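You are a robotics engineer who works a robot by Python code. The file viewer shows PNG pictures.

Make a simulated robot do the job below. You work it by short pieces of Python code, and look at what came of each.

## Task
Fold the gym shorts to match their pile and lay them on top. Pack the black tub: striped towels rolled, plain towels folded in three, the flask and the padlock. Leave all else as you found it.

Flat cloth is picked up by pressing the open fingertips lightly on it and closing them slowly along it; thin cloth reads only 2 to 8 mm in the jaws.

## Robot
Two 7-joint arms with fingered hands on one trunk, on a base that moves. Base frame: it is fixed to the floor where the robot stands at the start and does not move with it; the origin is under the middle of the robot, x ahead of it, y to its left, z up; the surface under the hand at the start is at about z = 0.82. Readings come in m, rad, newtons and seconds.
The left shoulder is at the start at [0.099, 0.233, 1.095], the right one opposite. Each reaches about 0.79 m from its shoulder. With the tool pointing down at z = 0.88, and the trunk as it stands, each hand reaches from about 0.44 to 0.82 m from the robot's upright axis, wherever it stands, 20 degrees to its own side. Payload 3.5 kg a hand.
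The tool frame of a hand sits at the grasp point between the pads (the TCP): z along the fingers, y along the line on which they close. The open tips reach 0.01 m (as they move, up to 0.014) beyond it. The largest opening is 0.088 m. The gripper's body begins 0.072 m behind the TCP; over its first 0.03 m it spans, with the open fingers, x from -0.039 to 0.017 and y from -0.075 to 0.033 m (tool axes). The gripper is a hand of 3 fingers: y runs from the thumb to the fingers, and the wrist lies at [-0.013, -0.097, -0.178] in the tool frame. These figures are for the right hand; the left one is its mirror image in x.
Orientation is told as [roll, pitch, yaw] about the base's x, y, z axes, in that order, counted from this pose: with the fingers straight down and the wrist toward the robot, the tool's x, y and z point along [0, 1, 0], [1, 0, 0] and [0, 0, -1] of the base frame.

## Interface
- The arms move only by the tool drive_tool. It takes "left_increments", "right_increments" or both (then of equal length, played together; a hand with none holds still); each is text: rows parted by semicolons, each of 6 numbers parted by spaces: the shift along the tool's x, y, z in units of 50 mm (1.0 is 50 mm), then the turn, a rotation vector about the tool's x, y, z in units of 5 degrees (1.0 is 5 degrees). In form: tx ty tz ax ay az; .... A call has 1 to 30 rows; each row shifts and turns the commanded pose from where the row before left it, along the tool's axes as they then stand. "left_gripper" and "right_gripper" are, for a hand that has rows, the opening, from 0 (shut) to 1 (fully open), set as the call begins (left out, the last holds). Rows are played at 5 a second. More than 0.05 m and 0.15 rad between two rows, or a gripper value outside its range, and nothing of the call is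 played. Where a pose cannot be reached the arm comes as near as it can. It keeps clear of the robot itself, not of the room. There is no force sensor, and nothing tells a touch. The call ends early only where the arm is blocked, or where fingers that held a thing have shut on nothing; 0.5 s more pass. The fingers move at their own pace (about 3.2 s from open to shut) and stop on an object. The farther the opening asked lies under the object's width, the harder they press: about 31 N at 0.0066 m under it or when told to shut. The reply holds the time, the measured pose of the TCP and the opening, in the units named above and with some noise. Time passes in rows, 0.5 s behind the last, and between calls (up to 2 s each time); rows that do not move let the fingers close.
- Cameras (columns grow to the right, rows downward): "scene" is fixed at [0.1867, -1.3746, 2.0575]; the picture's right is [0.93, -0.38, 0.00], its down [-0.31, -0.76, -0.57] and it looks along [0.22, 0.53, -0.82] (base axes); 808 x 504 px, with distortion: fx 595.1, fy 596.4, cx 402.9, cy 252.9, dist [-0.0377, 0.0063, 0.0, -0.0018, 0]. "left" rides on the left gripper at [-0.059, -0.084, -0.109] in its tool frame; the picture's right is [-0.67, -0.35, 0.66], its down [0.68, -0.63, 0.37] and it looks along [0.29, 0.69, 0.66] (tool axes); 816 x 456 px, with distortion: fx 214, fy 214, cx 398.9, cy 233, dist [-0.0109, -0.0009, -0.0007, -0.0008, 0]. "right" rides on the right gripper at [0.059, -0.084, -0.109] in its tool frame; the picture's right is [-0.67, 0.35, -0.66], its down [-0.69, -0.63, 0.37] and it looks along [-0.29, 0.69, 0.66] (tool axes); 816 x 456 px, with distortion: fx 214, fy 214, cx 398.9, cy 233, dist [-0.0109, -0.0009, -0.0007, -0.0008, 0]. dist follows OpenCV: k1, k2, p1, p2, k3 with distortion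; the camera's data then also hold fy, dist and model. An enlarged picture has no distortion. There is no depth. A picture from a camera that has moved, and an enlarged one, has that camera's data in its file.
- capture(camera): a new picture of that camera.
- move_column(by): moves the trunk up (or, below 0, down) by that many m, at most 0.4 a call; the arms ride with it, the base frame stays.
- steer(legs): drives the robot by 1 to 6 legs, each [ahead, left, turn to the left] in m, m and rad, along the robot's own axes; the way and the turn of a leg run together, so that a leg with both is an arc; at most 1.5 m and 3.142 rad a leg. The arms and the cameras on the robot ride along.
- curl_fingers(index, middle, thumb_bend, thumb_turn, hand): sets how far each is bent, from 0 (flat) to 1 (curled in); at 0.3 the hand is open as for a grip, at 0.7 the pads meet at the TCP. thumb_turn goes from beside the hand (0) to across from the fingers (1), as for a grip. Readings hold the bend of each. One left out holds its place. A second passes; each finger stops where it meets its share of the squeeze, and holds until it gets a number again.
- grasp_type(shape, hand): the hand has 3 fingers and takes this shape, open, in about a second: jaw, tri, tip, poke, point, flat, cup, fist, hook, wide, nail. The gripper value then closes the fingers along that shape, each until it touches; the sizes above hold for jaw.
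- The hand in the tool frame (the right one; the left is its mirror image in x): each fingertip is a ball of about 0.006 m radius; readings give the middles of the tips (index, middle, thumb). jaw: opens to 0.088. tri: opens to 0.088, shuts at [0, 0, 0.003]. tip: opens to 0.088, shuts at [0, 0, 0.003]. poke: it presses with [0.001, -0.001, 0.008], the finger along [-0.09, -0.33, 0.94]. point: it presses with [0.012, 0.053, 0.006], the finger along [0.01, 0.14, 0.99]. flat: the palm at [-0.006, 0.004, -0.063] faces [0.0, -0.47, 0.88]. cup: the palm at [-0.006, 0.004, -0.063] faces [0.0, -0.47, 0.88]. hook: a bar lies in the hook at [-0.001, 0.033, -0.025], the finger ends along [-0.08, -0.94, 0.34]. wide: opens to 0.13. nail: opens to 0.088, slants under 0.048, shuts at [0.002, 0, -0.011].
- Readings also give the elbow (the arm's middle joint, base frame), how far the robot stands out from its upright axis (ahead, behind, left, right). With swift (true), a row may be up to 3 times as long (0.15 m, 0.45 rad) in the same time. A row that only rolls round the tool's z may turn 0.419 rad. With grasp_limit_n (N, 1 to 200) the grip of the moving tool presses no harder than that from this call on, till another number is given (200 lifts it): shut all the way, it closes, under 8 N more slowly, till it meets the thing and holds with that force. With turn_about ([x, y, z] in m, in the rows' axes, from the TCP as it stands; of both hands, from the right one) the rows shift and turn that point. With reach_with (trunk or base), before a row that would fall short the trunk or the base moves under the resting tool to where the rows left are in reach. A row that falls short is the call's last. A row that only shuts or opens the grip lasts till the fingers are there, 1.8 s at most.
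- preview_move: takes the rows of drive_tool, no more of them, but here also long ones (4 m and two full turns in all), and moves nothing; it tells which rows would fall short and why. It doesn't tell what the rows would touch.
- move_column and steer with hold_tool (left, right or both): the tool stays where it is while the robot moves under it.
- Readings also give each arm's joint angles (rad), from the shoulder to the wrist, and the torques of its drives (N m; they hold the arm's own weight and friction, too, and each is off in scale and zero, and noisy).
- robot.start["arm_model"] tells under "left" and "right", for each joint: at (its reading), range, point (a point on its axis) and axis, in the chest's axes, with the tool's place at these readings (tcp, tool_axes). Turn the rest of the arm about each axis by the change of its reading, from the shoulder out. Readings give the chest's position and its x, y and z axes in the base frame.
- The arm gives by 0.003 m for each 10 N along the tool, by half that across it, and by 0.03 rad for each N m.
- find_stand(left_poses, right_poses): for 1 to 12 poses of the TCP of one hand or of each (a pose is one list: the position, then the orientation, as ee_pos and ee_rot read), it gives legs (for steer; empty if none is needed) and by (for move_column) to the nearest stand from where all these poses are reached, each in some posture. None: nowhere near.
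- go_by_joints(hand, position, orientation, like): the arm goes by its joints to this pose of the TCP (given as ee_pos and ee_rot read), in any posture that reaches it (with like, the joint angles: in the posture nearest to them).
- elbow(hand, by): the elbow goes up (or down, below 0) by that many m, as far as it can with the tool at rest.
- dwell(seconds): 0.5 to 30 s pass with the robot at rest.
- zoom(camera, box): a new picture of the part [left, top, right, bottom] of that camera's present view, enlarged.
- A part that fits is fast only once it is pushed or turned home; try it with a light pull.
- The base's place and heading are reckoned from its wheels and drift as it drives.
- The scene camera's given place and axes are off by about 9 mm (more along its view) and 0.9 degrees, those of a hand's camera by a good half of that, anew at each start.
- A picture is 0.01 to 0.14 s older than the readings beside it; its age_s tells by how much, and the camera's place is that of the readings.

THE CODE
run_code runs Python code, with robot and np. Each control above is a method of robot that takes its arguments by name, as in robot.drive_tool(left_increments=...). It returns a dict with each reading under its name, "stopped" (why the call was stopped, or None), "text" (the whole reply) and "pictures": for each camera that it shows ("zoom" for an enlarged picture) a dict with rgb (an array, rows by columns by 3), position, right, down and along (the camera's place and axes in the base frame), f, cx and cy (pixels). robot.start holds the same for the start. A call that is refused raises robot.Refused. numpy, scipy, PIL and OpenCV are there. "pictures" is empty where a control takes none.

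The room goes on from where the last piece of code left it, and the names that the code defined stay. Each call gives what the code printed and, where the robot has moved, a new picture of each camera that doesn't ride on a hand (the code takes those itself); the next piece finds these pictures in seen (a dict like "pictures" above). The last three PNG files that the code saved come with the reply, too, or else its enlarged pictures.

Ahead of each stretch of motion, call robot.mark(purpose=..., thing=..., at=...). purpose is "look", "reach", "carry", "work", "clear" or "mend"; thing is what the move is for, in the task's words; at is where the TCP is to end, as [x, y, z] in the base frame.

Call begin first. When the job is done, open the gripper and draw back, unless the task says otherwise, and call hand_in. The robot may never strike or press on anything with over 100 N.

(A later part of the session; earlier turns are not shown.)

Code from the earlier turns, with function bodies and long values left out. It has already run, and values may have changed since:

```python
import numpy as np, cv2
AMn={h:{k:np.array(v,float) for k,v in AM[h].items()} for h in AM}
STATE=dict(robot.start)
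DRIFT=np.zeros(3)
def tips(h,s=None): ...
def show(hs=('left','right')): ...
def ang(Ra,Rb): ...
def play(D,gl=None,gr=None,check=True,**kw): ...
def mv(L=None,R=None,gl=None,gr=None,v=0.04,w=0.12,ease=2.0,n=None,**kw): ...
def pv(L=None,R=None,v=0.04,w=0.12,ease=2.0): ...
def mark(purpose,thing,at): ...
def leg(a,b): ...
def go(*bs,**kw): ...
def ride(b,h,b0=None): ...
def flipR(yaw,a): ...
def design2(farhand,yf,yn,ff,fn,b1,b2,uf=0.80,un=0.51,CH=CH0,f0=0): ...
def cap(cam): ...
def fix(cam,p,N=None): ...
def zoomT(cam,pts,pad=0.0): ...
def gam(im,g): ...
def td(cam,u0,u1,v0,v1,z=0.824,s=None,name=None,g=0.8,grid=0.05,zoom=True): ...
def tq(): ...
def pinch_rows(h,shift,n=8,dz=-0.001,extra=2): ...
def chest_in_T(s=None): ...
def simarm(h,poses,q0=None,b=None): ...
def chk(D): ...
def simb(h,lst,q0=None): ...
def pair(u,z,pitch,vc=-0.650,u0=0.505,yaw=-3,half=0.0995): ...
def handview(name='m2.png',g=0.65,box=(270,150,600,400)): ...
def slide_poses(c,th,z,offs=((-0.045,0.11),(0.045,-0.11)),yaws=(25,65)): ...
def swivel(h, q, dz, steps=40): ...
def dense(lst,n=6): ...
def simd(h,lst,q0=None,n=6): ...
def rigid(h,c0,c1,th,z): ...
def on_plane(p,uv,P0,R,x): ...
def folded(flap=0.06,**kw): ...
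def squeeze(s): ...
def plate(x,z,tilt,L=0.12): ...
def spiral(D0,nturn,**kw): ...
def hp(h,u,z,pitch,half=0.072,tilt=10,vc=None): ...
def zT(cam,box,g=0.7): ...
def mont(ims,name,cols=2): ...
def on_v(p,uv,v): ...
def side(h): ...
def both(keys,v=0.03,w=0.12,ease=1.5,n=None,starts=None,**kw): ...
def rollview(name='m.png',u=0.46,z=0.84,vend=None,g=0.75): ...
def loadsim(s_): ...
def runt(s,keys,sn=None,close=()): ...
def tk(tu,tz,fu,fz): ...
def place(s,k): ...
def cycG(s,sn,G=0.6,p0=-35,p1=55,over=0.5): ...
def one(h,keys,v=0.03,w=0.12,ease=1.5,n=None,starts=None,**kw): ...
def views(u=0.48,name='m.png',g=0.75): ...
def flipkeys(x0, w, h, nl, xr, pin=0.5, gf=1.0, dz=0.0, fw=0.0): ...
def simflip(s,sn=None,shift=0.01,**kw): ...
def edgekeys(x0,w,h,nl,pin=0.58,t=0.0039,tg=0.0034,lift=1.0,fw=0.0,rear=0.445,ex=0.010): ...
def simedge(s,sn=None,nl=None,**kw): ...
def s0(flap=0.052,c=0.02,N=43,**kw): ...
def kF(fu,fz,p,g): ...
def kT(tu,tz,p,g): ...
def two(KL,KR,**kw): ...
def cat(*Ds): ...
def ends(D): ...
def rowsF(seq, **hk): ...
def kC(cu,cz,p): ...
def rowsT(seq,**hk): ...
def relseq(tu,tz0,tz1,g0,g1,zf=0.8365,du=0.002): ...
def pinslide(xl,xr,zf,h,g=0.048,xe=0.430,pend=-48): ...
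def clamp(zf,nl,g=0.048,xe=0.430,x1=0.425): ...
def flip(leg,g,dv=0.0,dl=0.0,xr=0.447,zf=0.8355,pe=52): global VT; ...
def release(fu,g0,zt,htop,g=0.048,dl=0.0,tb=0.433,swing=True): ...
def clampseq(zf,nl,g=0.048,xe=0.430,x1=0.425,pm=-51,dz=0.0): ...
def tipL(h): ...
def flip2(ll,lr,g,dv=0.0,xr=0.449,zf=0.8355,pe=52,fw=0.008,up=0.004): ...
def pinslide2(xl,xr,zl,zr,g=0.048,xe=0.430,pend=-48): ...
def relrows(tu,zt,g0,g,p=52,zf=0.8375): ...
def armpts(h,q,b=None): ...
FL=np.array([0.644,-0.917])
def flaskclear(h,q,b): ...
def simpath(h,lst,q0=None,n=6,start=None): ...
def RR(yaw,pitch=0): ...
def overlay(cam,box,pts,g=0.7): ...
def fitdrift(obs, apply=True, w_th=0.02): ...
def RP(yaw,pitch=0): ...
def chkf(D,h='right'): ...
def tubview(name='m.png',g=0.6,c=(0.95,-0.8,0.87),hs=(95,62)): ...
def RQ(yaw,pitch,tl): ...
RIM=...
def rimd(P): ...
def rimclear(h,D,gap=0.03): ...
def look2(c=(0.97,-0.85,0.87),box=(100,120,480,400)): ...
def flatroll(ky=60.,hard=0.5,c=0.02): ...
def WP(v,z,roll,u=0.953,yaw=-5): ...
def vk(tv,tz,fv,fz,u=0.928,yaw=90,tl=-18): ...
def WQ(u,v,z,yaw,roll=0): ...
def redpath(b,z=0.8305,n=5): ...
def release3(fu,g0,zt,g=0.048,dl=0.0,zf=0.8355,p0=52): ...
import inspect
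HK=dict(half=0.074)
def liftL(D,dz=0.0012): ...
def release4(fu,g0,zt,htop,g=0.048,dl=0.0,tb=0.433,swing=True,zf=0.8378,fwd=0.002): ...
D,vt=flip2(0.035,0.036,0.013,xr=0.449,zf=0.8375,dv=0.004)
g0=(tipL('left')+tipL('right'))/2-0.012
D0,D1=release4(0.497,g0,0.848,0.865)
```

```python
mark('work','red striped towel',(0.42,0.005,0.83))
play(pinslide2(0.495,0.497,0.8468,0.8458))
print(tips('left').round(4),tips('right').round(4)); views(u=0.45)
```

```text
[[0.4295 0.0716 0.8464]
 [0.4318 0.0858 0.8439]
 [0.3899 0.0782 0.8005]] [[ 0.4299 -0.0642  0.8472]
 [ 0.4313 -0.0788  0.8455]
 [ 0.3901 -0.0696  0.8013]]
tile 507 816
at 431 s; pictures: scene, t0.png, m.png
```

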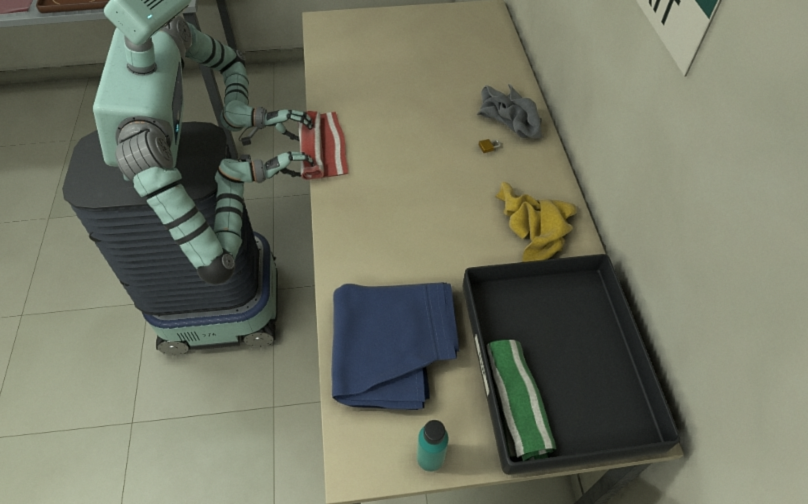

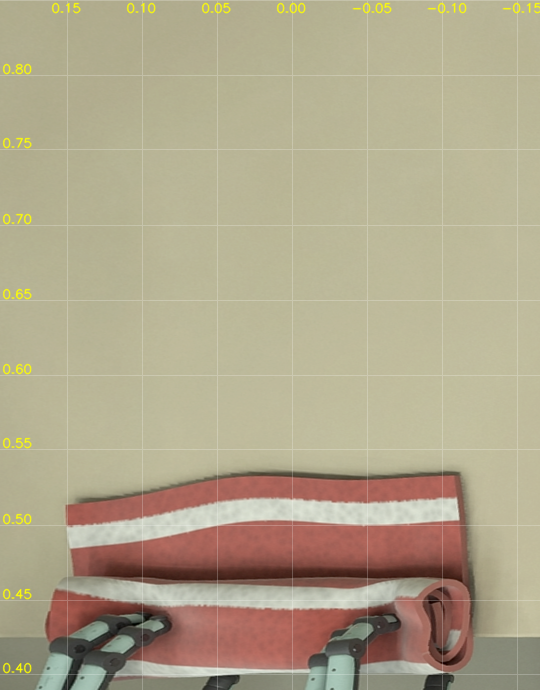

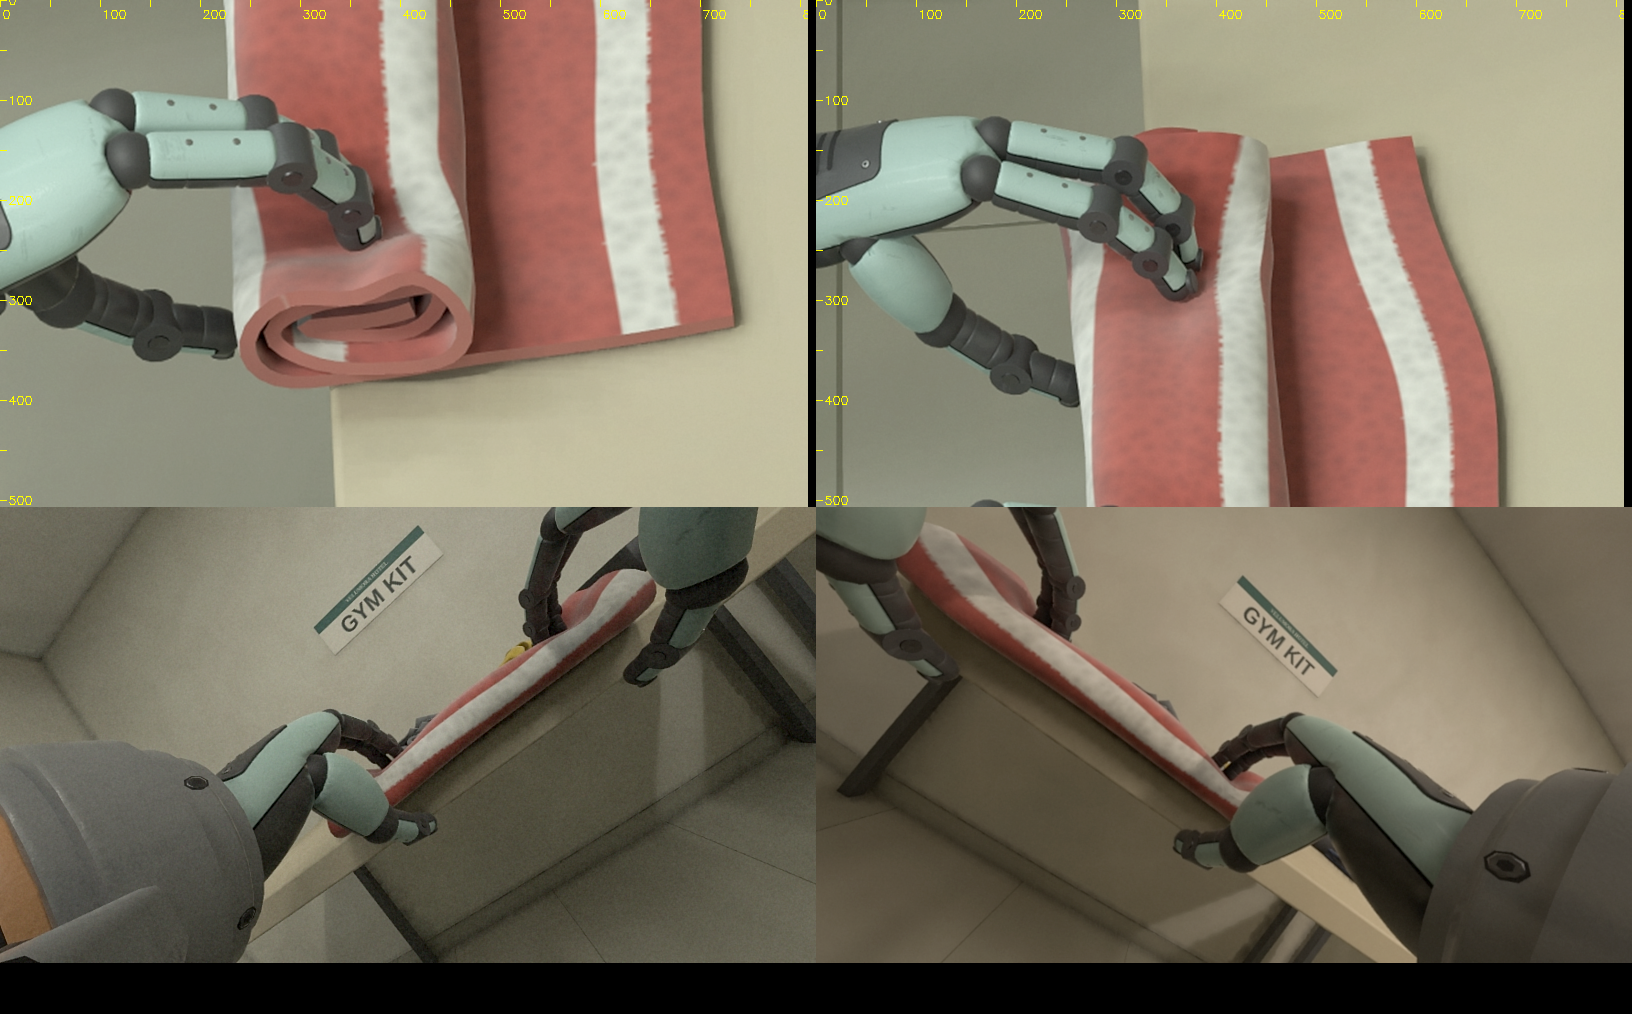

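```python
play(rowsF({'left':clampseq(0.8468,6,pm=-55,x1=0.424),'right':clampseq(0.8458,6,pm=-55,x1=0.424)},**HK),gl=0,gr=0,grasp_limit_n=8)
print(tipL('left'),tipL('right'))
assert 0.023<tipL('left')<0.039 and 0.023<tipL('right')<0.039
views(u=0.45,name='m0.png')
mark('work','red striped towel',(0.485,0.01,0.845))
D,vt=flip2(0.036,0.038,0.015,xr=0.449,zf=0.8375,dv=0.006)
play(liftL(D)); VT=vt
g0=(tipL('left')+tipL('right'))/2-0.012; print(tipL('left'),tipL('right')); print(tips('left').round(4),tips('right').round(4))
views()
```

```text
0.031311220033719535 0.03815068806718949
tile 507 816
0.026421345537273357 0.027663920546444613
[[0.4917 0.0782 0.8411]
 [0.4906 0.0918 0.8378]
 [0.476  0.0815 0.8608]] [[ 0.4991 -0.0583  0.8364]
 [ 0.5007 -0.0721  0.8333]
 [ 0.4844 -0.0619  0.8575]]
tile 507 816
at 437 s; pictures: scene, m0.png, t0.png, m.png
```

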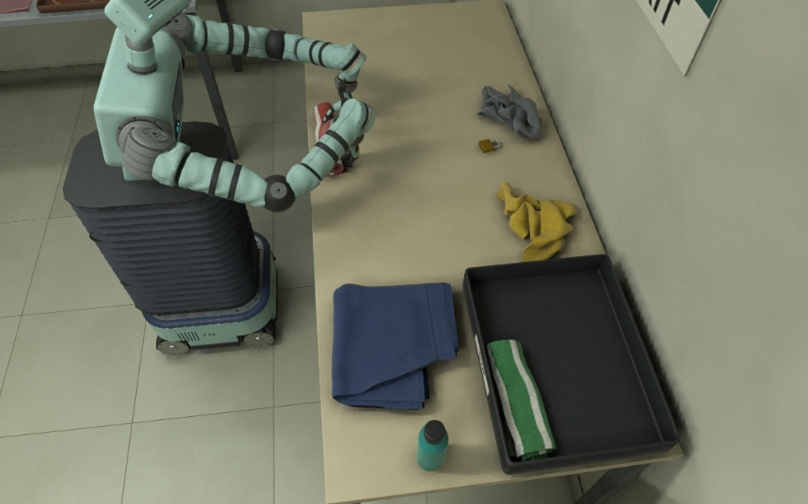

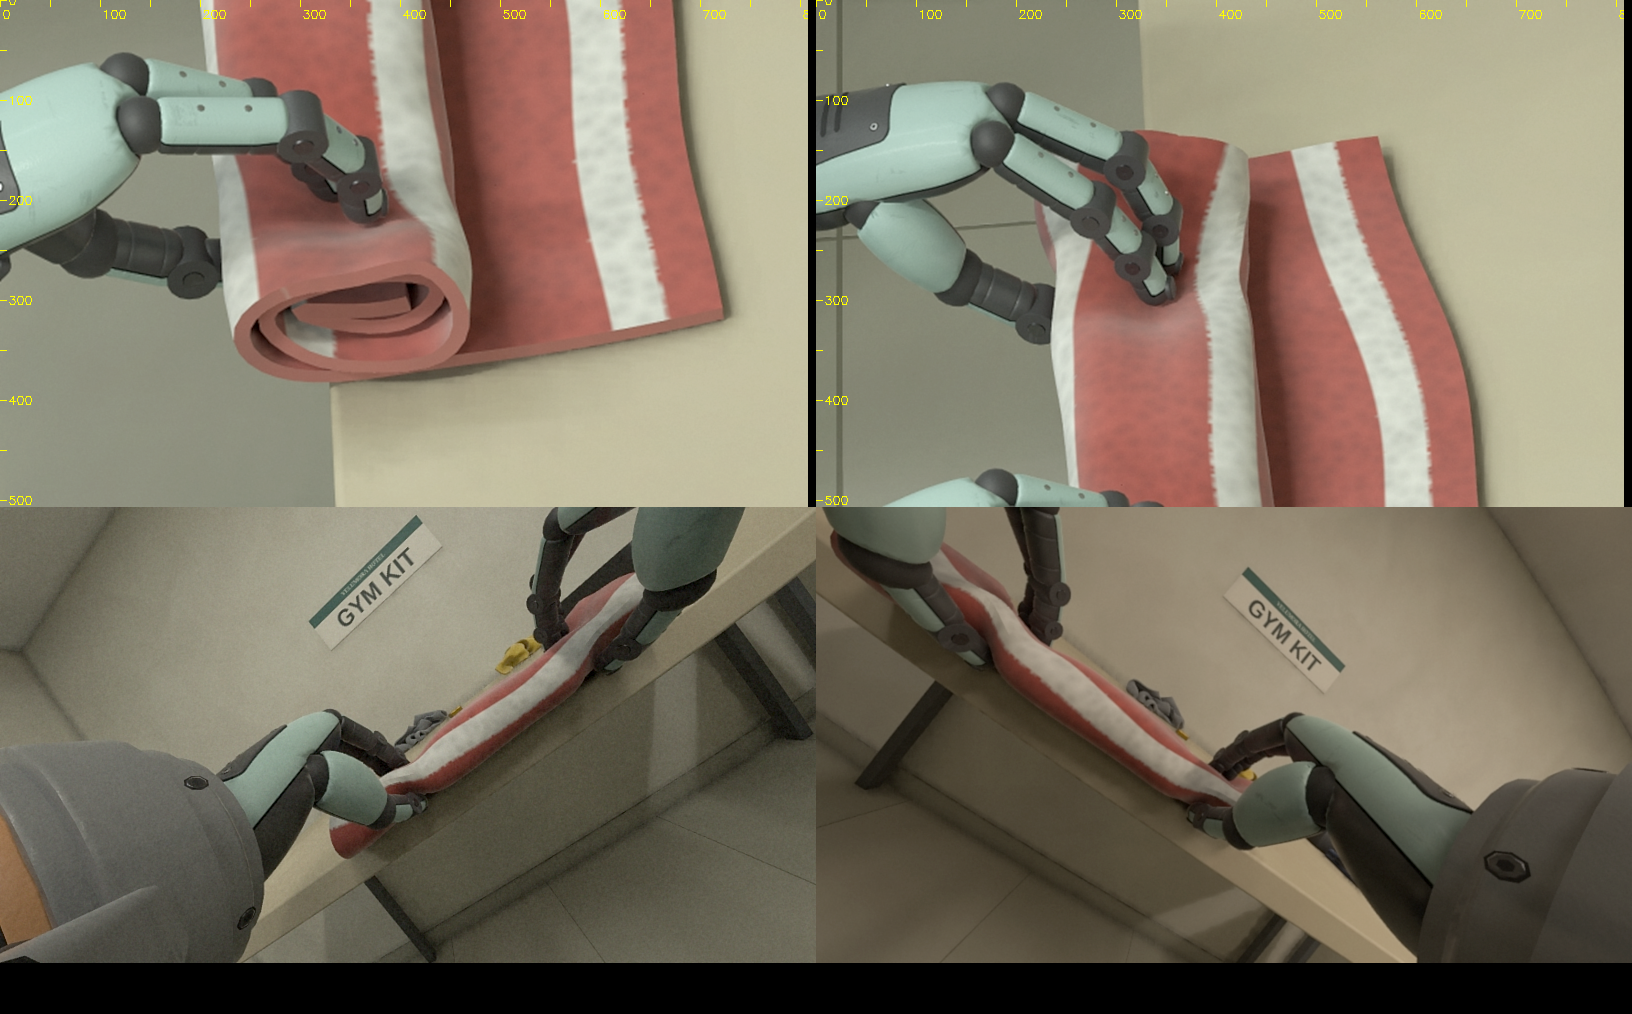

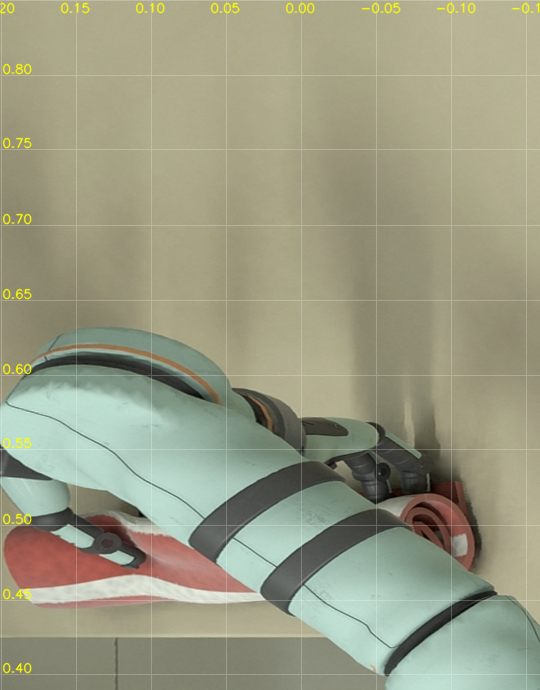

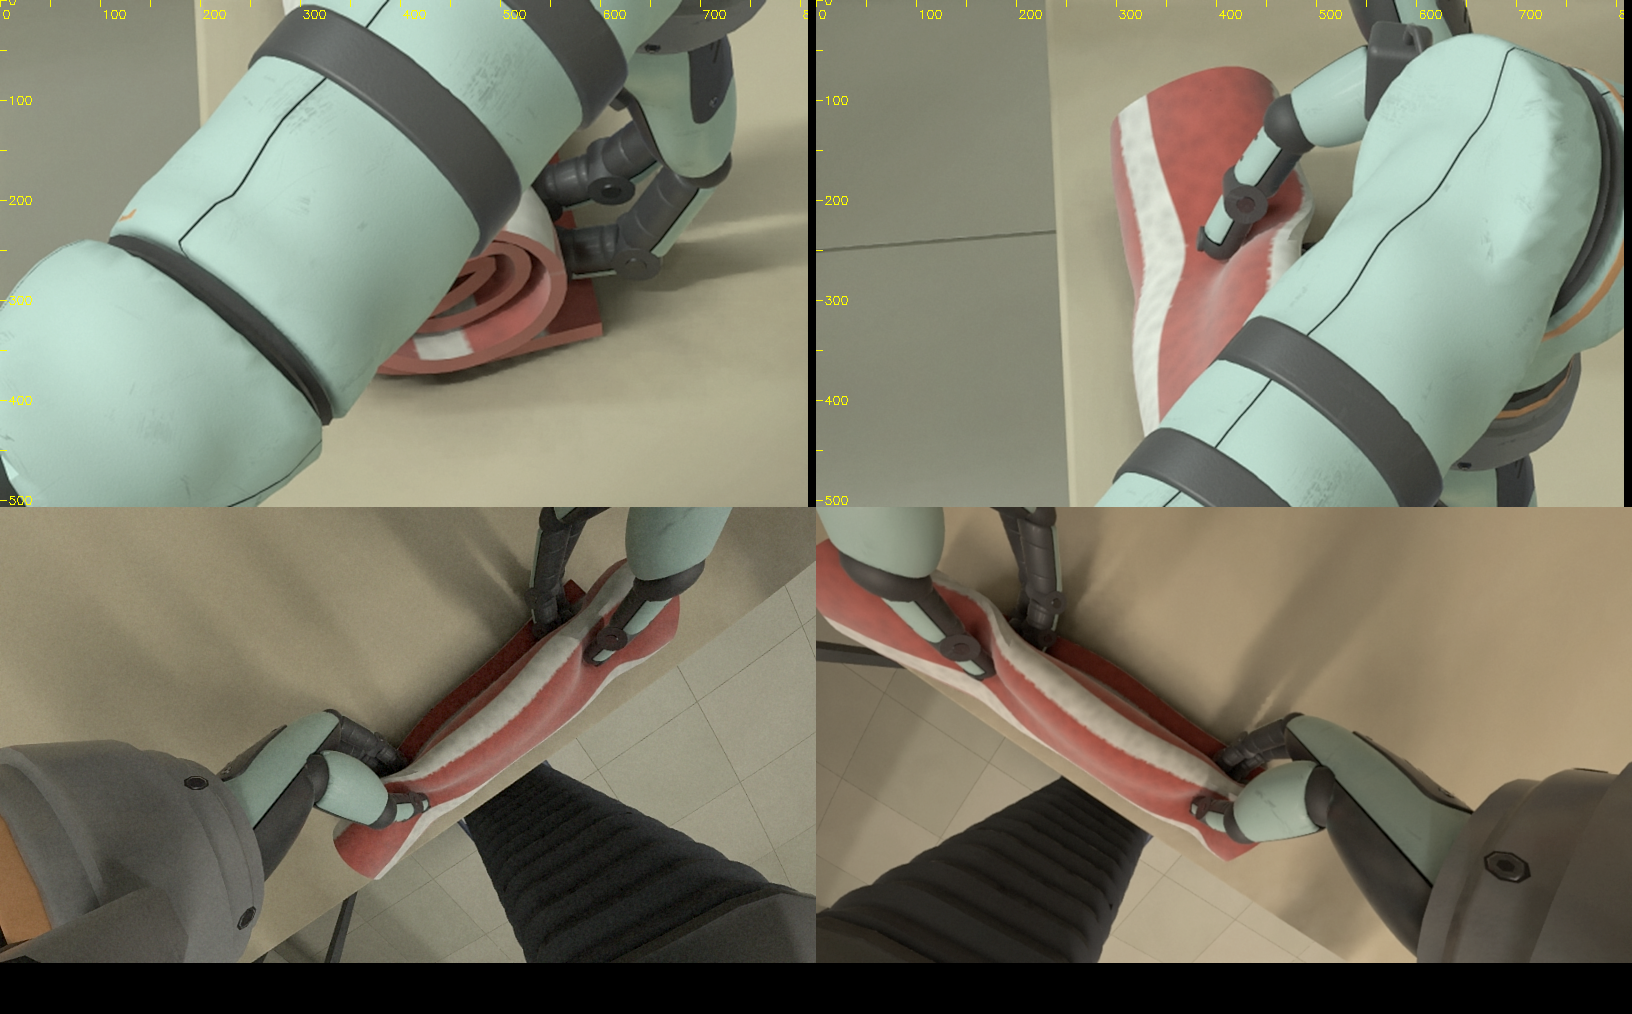

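```python
D0,D1=release4(0.499,g0,0.8515,0.871,zf=0.8385,dl=0.001)
play(D0); play(D1,gl=0.048/0.088,gr=0.048/0.088)
print(tips('left').round(4),tips('right').round(4)); views()
```

```text
[[0.4918 0.0793 0.8833]
 [0.4922 0.0936 0.8818]
 [0.4332 0.0844 0.8663]] [[ 0.4916 -0.0587  0.8836]
 [ 0.4916 -0.0721  0.8814]
 [ 0.4328 -0.0634  0.8672]]
tile 507 816
at 441 s; pictures: scene, t0.png, m.png
```

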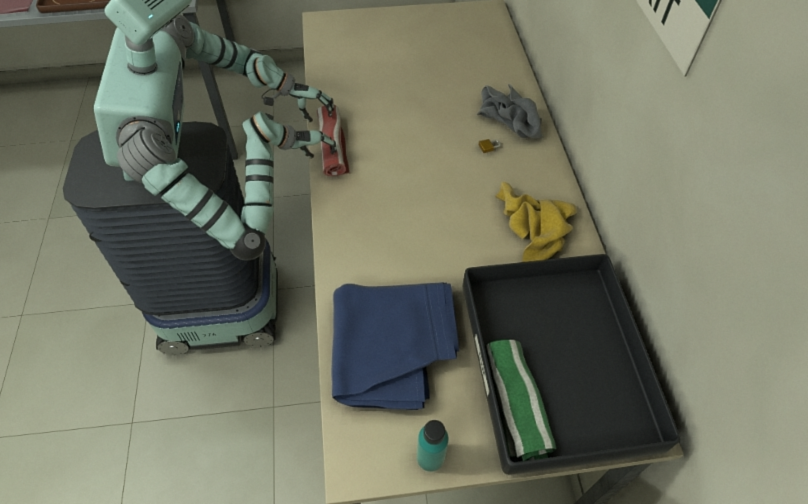

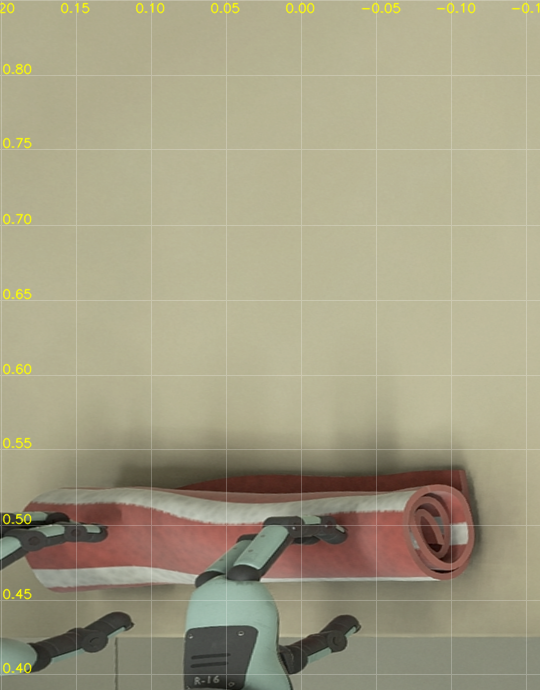

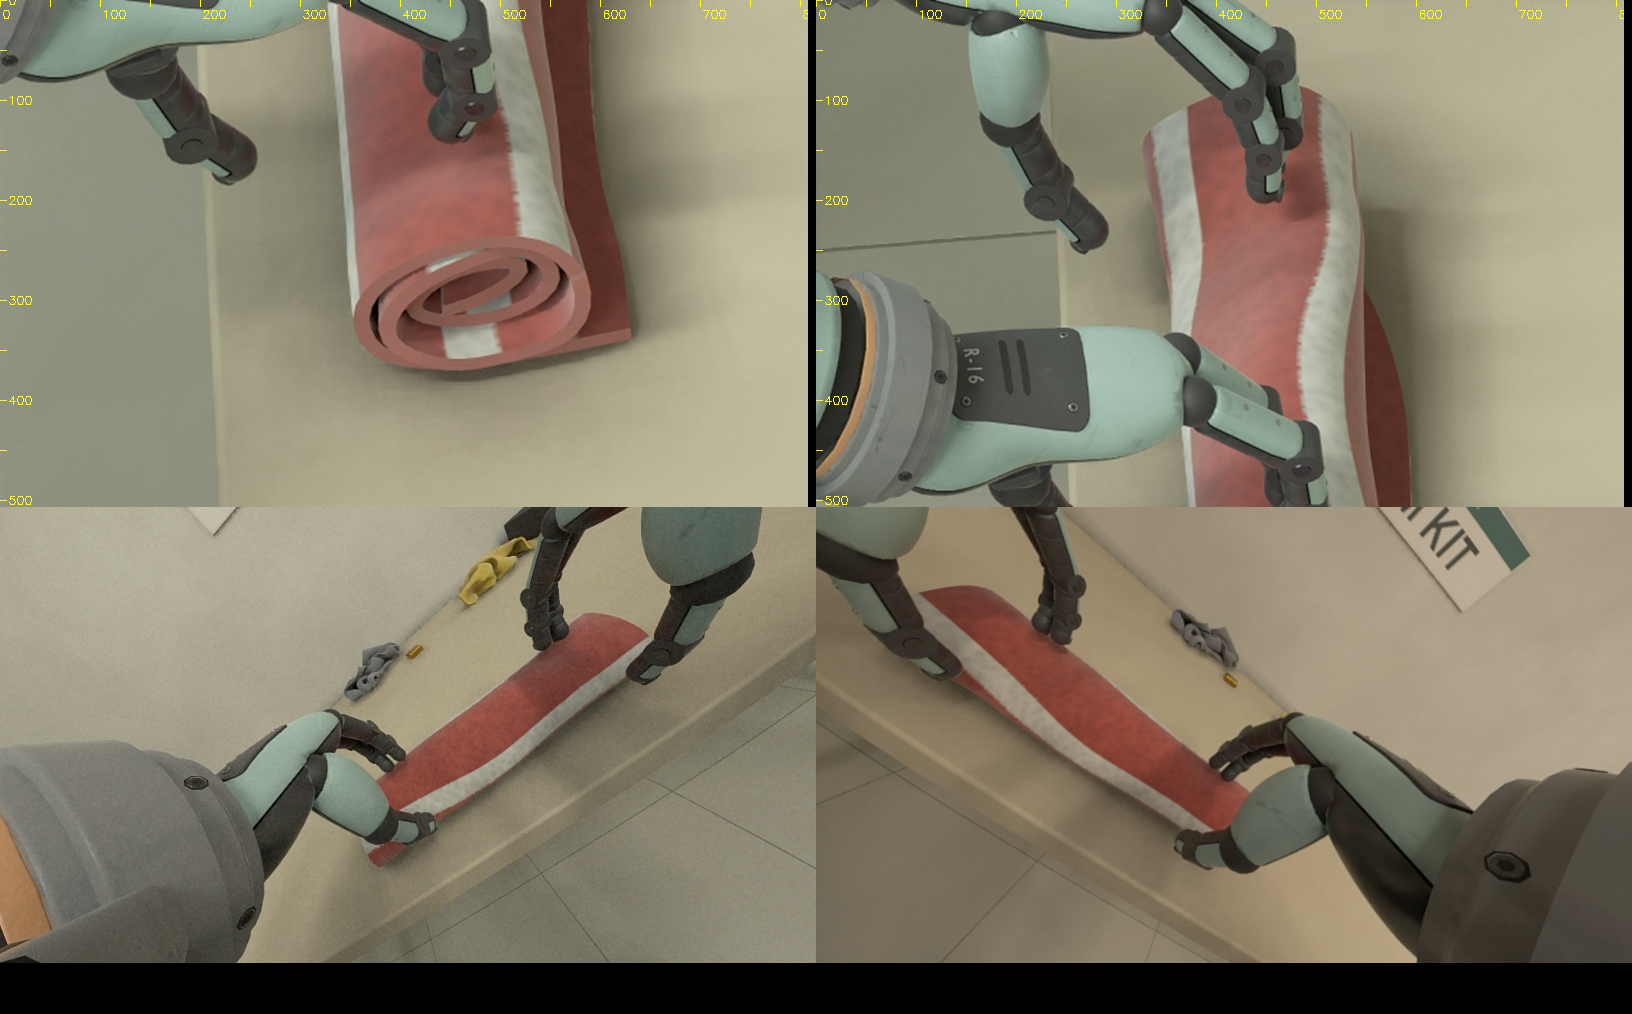

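```python
import types
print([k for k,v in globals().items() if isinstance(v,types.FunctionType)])
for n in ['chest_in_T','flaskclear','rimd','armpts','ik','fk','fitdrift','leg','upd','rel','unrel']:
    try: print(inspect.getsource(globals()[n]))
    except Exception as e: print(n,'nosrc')
print(STATE['text'])
print(chest_in_T(), DRIFT)
```

```text
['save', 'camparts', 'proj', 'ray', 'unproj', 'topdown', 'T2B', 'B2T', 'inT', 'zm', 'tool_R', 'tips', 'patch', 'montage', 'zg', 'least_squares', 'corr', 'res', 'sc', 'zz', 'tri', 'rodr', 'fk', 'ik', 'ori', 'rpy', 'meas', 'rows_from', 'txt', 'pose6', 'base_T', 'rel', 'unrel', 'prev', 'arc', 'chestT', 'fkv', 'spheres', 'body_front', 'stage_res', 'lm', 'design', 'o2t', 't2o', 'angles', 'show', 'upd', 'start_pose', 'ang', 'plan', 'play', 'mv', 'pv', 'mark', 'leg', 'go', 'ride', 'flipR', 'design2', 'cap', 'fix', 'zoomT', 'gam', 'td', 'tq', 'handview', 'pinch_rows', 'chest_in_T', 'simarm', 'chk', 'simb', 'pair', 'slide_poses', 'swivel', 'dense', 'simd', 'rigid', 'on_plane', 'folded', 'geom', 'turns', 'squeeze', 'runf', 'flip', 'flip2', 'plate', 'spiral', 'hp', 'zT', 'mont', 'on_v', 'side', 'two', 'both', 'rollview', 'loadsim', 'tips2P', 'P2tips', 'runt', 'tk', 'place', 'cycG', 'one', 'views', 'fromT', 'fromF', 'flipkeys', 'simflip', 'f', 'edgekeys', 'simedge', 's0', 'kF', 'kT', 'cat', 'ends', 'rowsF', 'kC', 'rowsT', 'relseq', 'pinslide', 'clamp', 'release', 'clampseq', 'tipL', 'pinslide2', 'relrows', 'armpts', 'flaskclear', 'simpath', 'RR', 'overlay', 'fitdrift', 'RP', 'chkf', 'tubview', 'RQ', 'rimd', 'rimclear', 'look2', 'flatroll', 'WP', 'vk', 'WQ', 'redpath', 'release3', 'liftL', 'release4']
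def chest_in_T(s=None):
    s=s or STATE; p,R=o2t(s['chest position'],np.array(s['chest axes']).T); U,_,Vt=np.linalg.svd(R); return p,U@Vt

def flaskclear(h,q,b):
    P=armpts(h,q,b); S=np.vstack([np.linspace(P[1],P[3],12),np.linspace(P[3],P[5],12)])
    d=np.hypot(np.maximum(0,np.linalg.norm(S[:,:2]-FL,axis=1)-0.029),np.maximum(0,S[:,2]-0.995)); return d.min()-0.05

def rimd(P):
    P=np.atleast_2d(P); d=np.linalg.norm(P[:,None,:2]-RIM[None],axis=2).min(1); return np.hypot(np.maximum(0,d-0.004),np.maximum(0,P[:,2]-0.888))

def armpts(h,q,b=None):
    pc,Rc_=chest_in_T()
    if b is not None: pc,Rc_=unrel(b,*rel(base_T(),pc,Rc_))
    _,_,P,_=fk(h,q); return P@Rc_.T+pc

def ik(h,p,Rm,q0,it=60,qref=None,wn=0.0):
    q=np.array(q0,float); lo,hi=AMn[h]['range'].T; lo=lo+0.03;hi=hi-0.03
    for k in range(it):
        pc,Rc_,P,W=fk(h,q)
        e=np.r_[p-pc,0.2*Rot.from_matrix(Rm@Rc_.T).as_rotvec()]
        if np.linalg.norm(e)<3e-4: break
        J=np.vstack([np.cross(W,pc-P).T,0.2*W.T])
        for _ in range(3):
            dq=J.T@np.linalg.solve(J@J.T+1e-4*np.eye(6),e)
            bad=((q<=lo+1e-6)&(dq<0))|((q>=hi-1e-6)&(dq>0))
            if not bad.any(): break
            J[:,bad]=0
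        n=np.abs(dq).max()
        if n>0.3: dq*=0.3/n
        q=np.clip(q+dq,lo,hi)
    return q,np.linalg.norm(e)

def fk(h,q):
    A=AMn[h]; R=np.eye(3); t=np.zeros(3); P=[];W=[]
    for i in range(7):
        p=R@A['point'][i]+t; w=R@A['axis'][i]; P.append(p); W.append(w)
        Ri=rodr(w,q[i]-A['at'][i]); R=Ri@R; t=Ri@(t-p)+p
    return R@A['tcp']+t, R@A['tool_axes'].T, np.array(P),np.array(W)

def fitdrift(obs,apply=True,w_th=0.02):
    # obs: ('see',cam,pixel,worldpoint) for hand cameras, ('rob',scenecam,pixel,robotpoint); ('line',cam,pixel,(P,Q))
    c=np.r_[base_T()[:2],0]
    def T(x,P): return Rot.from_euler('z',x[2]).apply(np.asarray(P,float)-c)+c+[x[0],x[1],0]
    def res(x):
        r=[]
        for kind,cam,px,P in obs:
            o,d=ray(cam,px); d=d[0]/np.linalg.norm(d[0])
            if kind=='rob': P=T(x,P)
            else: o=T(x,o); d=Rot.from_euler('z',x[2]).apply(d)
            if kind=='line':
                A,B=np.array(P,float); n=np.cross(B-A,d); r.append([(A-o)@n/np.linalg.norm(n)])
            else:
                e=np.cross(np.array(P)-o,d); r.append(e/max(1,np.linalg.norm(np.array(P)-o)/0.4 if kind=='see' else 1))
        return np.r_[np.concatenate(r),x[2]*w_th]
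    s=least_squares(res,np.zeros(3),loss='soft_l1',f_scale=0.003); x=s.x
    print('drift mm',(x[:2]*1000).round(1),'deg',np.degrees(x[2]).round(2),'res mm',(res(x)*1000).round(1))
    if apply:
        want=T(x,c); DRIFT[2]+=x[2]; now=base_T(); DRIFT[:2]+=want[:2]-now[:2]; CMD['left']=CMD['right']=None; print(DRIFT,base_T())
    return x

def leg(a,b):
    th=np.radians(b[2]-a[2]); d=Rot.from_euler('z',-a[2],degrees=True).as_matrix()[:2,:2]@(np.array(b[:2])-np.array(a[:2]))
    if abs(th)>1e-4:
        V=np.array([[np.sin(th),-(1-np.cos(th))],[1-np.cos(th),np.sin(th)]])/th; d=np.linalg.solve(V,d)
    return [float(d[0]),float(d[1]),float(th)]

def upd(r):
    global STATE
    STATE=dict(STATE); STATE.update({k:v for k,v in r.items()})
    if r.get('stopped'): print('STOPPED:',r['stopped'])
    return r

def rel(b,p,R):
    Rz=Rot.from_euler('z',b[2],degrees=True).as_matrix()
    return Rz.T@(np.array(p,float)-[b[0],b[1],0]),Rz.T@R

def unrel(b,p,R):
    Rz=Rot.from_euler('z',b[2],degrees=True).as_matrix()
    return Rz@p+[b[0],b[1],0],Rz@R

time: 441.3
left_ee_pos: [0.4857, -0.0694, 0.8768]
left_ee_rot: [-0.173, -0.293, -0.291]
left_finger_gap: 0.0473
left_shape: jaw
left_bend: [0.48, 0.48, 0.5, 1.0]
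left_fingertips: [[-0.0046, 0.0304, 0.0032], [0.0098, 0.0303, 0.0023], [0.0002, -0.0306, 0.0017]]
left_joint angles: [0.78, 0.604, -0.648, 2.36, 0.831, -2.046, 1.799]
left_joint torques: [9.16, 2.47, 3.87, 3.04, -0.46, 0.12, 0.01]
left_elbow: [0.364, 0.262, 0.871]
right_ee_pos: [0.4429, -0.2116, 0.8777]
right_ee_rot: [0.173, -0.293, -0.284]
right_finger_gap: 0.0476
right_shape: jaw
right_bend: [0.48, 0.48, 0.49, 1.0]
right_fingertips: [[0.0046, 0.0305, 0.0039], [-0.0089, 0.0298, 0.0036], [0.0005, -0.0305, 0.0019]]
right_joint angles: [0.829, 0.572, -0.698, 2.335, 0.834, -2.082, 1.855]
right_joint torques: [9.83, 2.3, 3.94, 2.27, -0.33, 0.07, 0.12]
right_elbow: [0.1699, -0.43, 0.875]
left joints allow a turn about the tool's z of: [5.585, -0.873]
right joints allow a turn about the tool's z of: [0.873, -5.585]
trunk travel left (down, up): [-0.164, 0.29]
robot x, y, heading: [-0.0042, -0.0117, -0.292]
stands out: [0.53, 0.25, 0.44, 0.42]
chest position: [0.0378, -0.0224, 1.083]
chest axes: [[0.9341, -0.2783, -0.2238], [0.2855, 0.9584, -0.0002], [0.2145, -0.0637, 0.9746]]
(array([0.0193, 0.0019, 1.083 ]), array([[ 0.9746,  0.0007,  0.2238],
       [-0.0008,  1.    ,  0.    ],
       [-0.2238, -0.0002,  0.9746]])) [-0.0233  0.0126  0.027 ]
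at 441 s; pictures: none, as the robot has not moved
```

```python
print(robot.start['chest position'],robot.start['chest axes'],robot.start['trunk travel left (down, up)'])
for h in ('left','right'): print(armpts(h,STATE[h+'_joint angles']).round(3)); print(AMn[h]['range'].round(2).tolist())
print(FL, RIM.min(0), RIM.max(0))
```

```text
[0.0396, -0.0013, 1.0837] [[0.975, 0.0003, -0.2223], [0.0, 1.0, 0.0012], [0.2223, -0.0012, 0.975]] [-0.165, 0.29]
[[0.055 0.176 1.075]
 [0.07  0.242 1.077]
 [0.118 0.286 1.015]
 [0.251 0.368 0.871]
 [0.289 0.289 0.909]
 [0.316 0.129 1.016]
 [0.36  0.122 0.985]]
[[-1.15, 2.97], [-0.4, 2.57], [-2.57, 2.57], [0.03, 2.51], [-2.86, 2.86], [-2.86, 2.86], [-3.0, 3.0]]
[[ 0.055 -0.17   1.076]
 [ 0.071 -0.235  1.079]
 [ 0.122 -0.276  1.017]
 [ 0.263 -0.35   0.875]
 [ 0.297 -0.269  0.912]
 [ 0.316 -0.107  1.018]
 [ 0.36  -0.099  0.986]]
[[-1.15, 2.97], [-0.4, 2.57], [-2.57, 2.57], [0.03, 2.51], [-2.86, 2.86], [-2.86, 2.86], [-3.0, 3.0]]
[ 0.644 -0.917] [ 0.789 -0.967] [ 1.14  -0.505]
at 441 s; pictures: none, as the robot has not moved
```

```python
VT=0.018
mark('reach','red striped towel',(0.42,0.018,0.835))
play(pinslide2(0.495,0.497,0.850,0.849))
print(tips('left').round(4),tips('right').round(4)); views(u=0.45)
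```

```text
[[0.4304 0.0859 0.85  ]
 [0.432  0.0992 0.8467]
 [0.3892 0.0911 0.805 ]] [[ 0.4311 -0.0517  0.8505]
 [ 0.4319 -0.065   0.8484]
 [ 0.3896 -0.0565  0.805 ]]
tile 507 816
at 444 s; pictures: scene, t0.png, m.png
```

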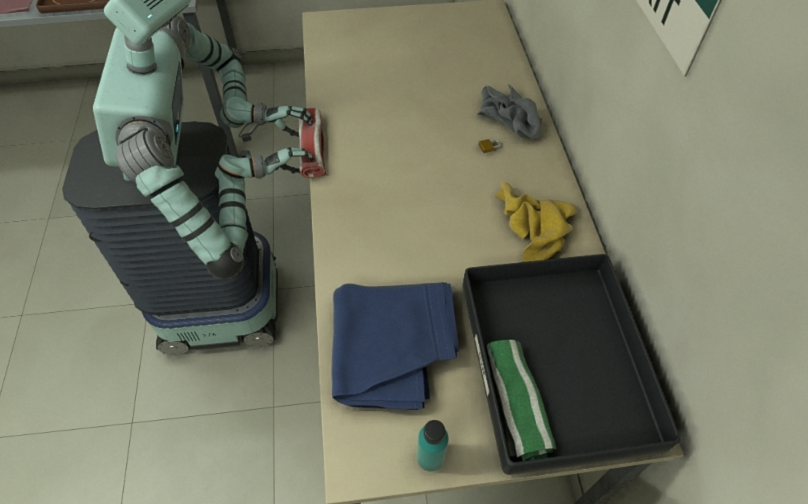

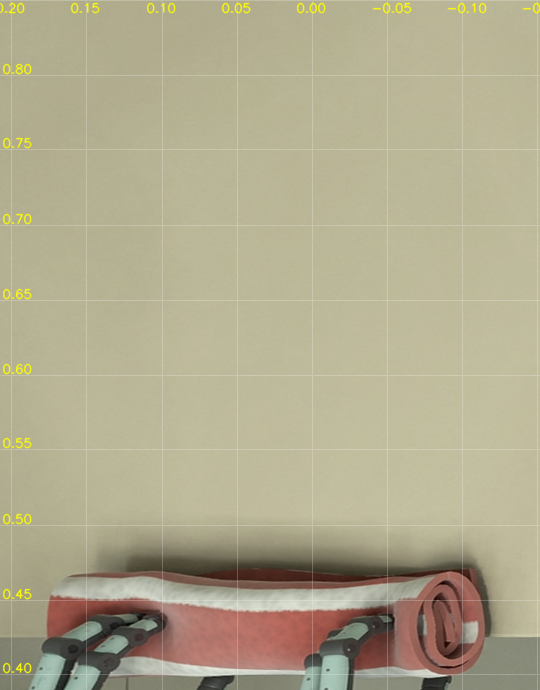

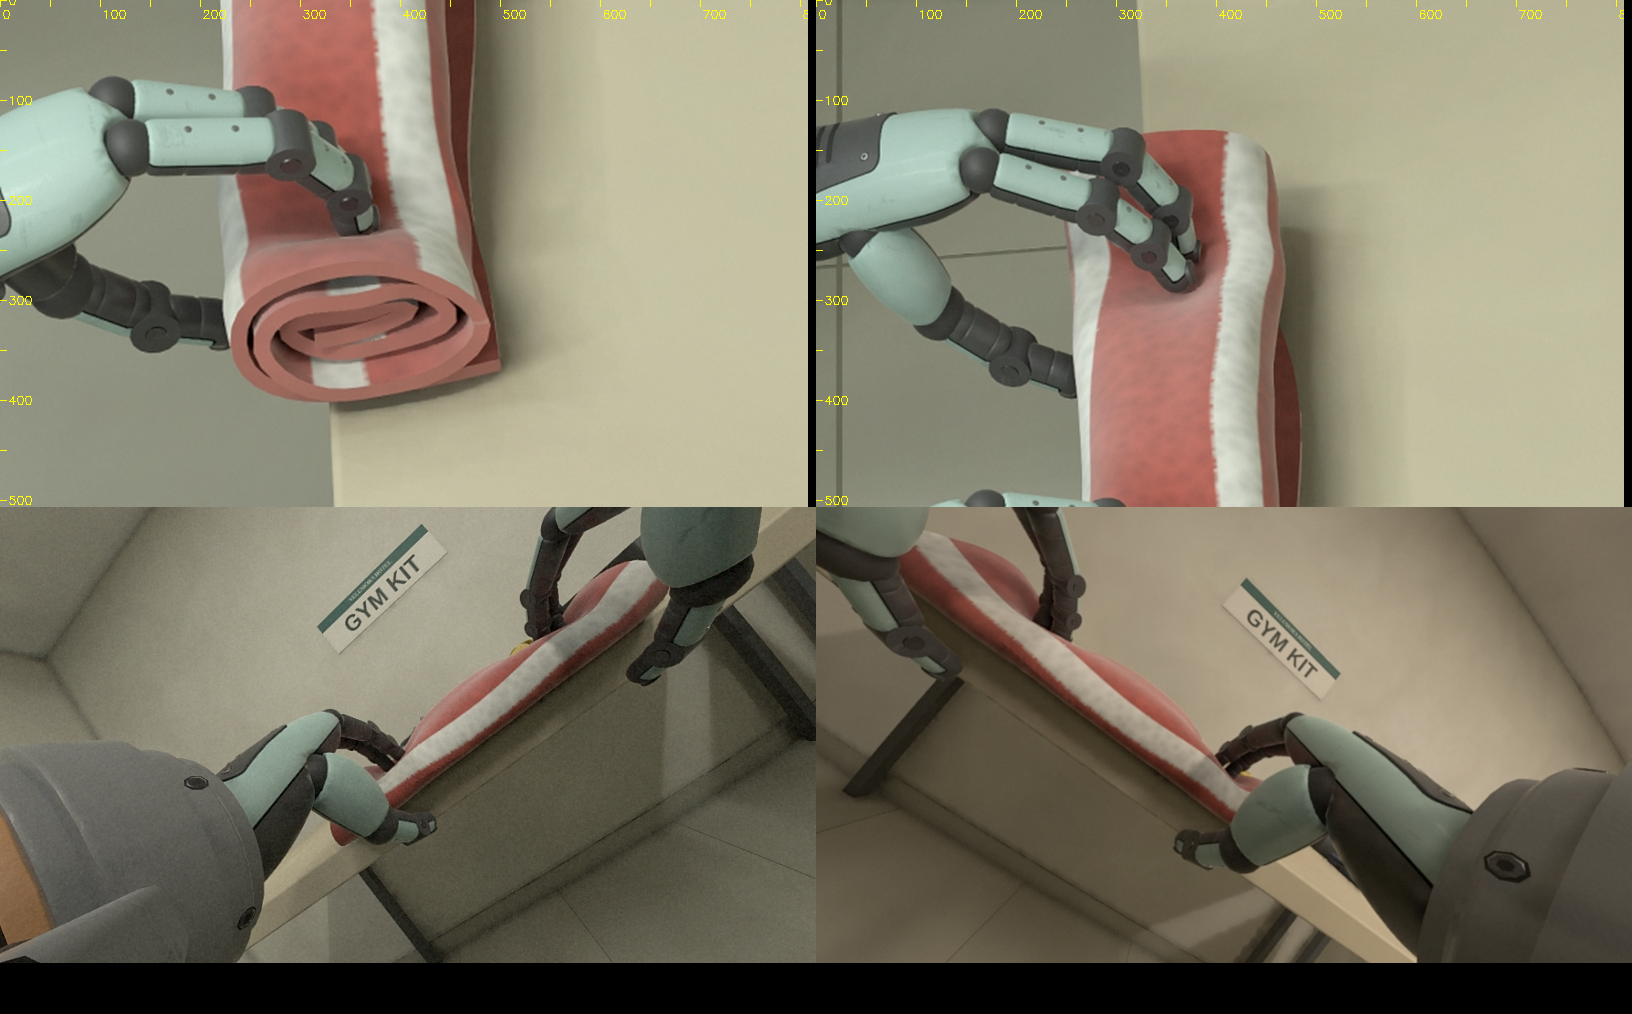

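```python
def clampC(zf,g1,g=0.048,xe=0.430,x1=0.427,pe=-58,p0=-48):
    n=int(np.ceil((g-g1)/0.0055))+1
    gs=np.maximum(g1,g-0.0055*np.arange(1,n+1)); ps=np.maximum(pe,p0-6*np.arange(1,n+1)); fz=np.full(n,zf); fz[-2:]+=(0.001,0.002)
    return list(zip(np.linspace(xe-0.001,x1,n),fz,ps,gs))
D=rowsF({'left':clampC(0.850,0.022),'right':clampC(0.849,0.022)},**HK)
play(D,gl=0,gr=0,grasp_limit_n=8)
print(tipL('left'),tipL('right')); print(tips('left').round(4),tips('right').round(4)); show(); views(u=0.45)
```

```text
0.03596946621789093 0.035281794172065534
[[0.4283 0.0844 0.8484]
 [0.4299 0.0998 0.8491]
 [0.4083 0.091  0.8194]] [[ 0.4277 -0.0515  0.851 ]
 [ 0.4305 -0.0642  0.849 ]
 [ 0.4091 -0.0561  0.821 ]]
left [0.4163 0.0914 0.8372] ypr [ -0.2 -57.8  -9.7] gap 0.018  err(mm) [ 0.8 -0.6 -2. ] q [ 0.53  0.77 -1.2   2.3  -0.65 -1.57  2.08] elbow [0.17 0.42 0.85]
right [ 0.416  -0.0567  0.838 ] ypr [ -0.1 -57.9  10.2] gap 0.0171  err(mm) [ 0.6 -0.7 -0.2] q [ 0.67  0.69 -1.32  2.26 -0.55 -1.74  2.14] elbow [ 0.21 -0.39  0.85]
base [-0.024  0.    -0.043] t 446.1 stopped None
tile 507 816
at 446 s; pictures: scene, t0.png, m.png
```

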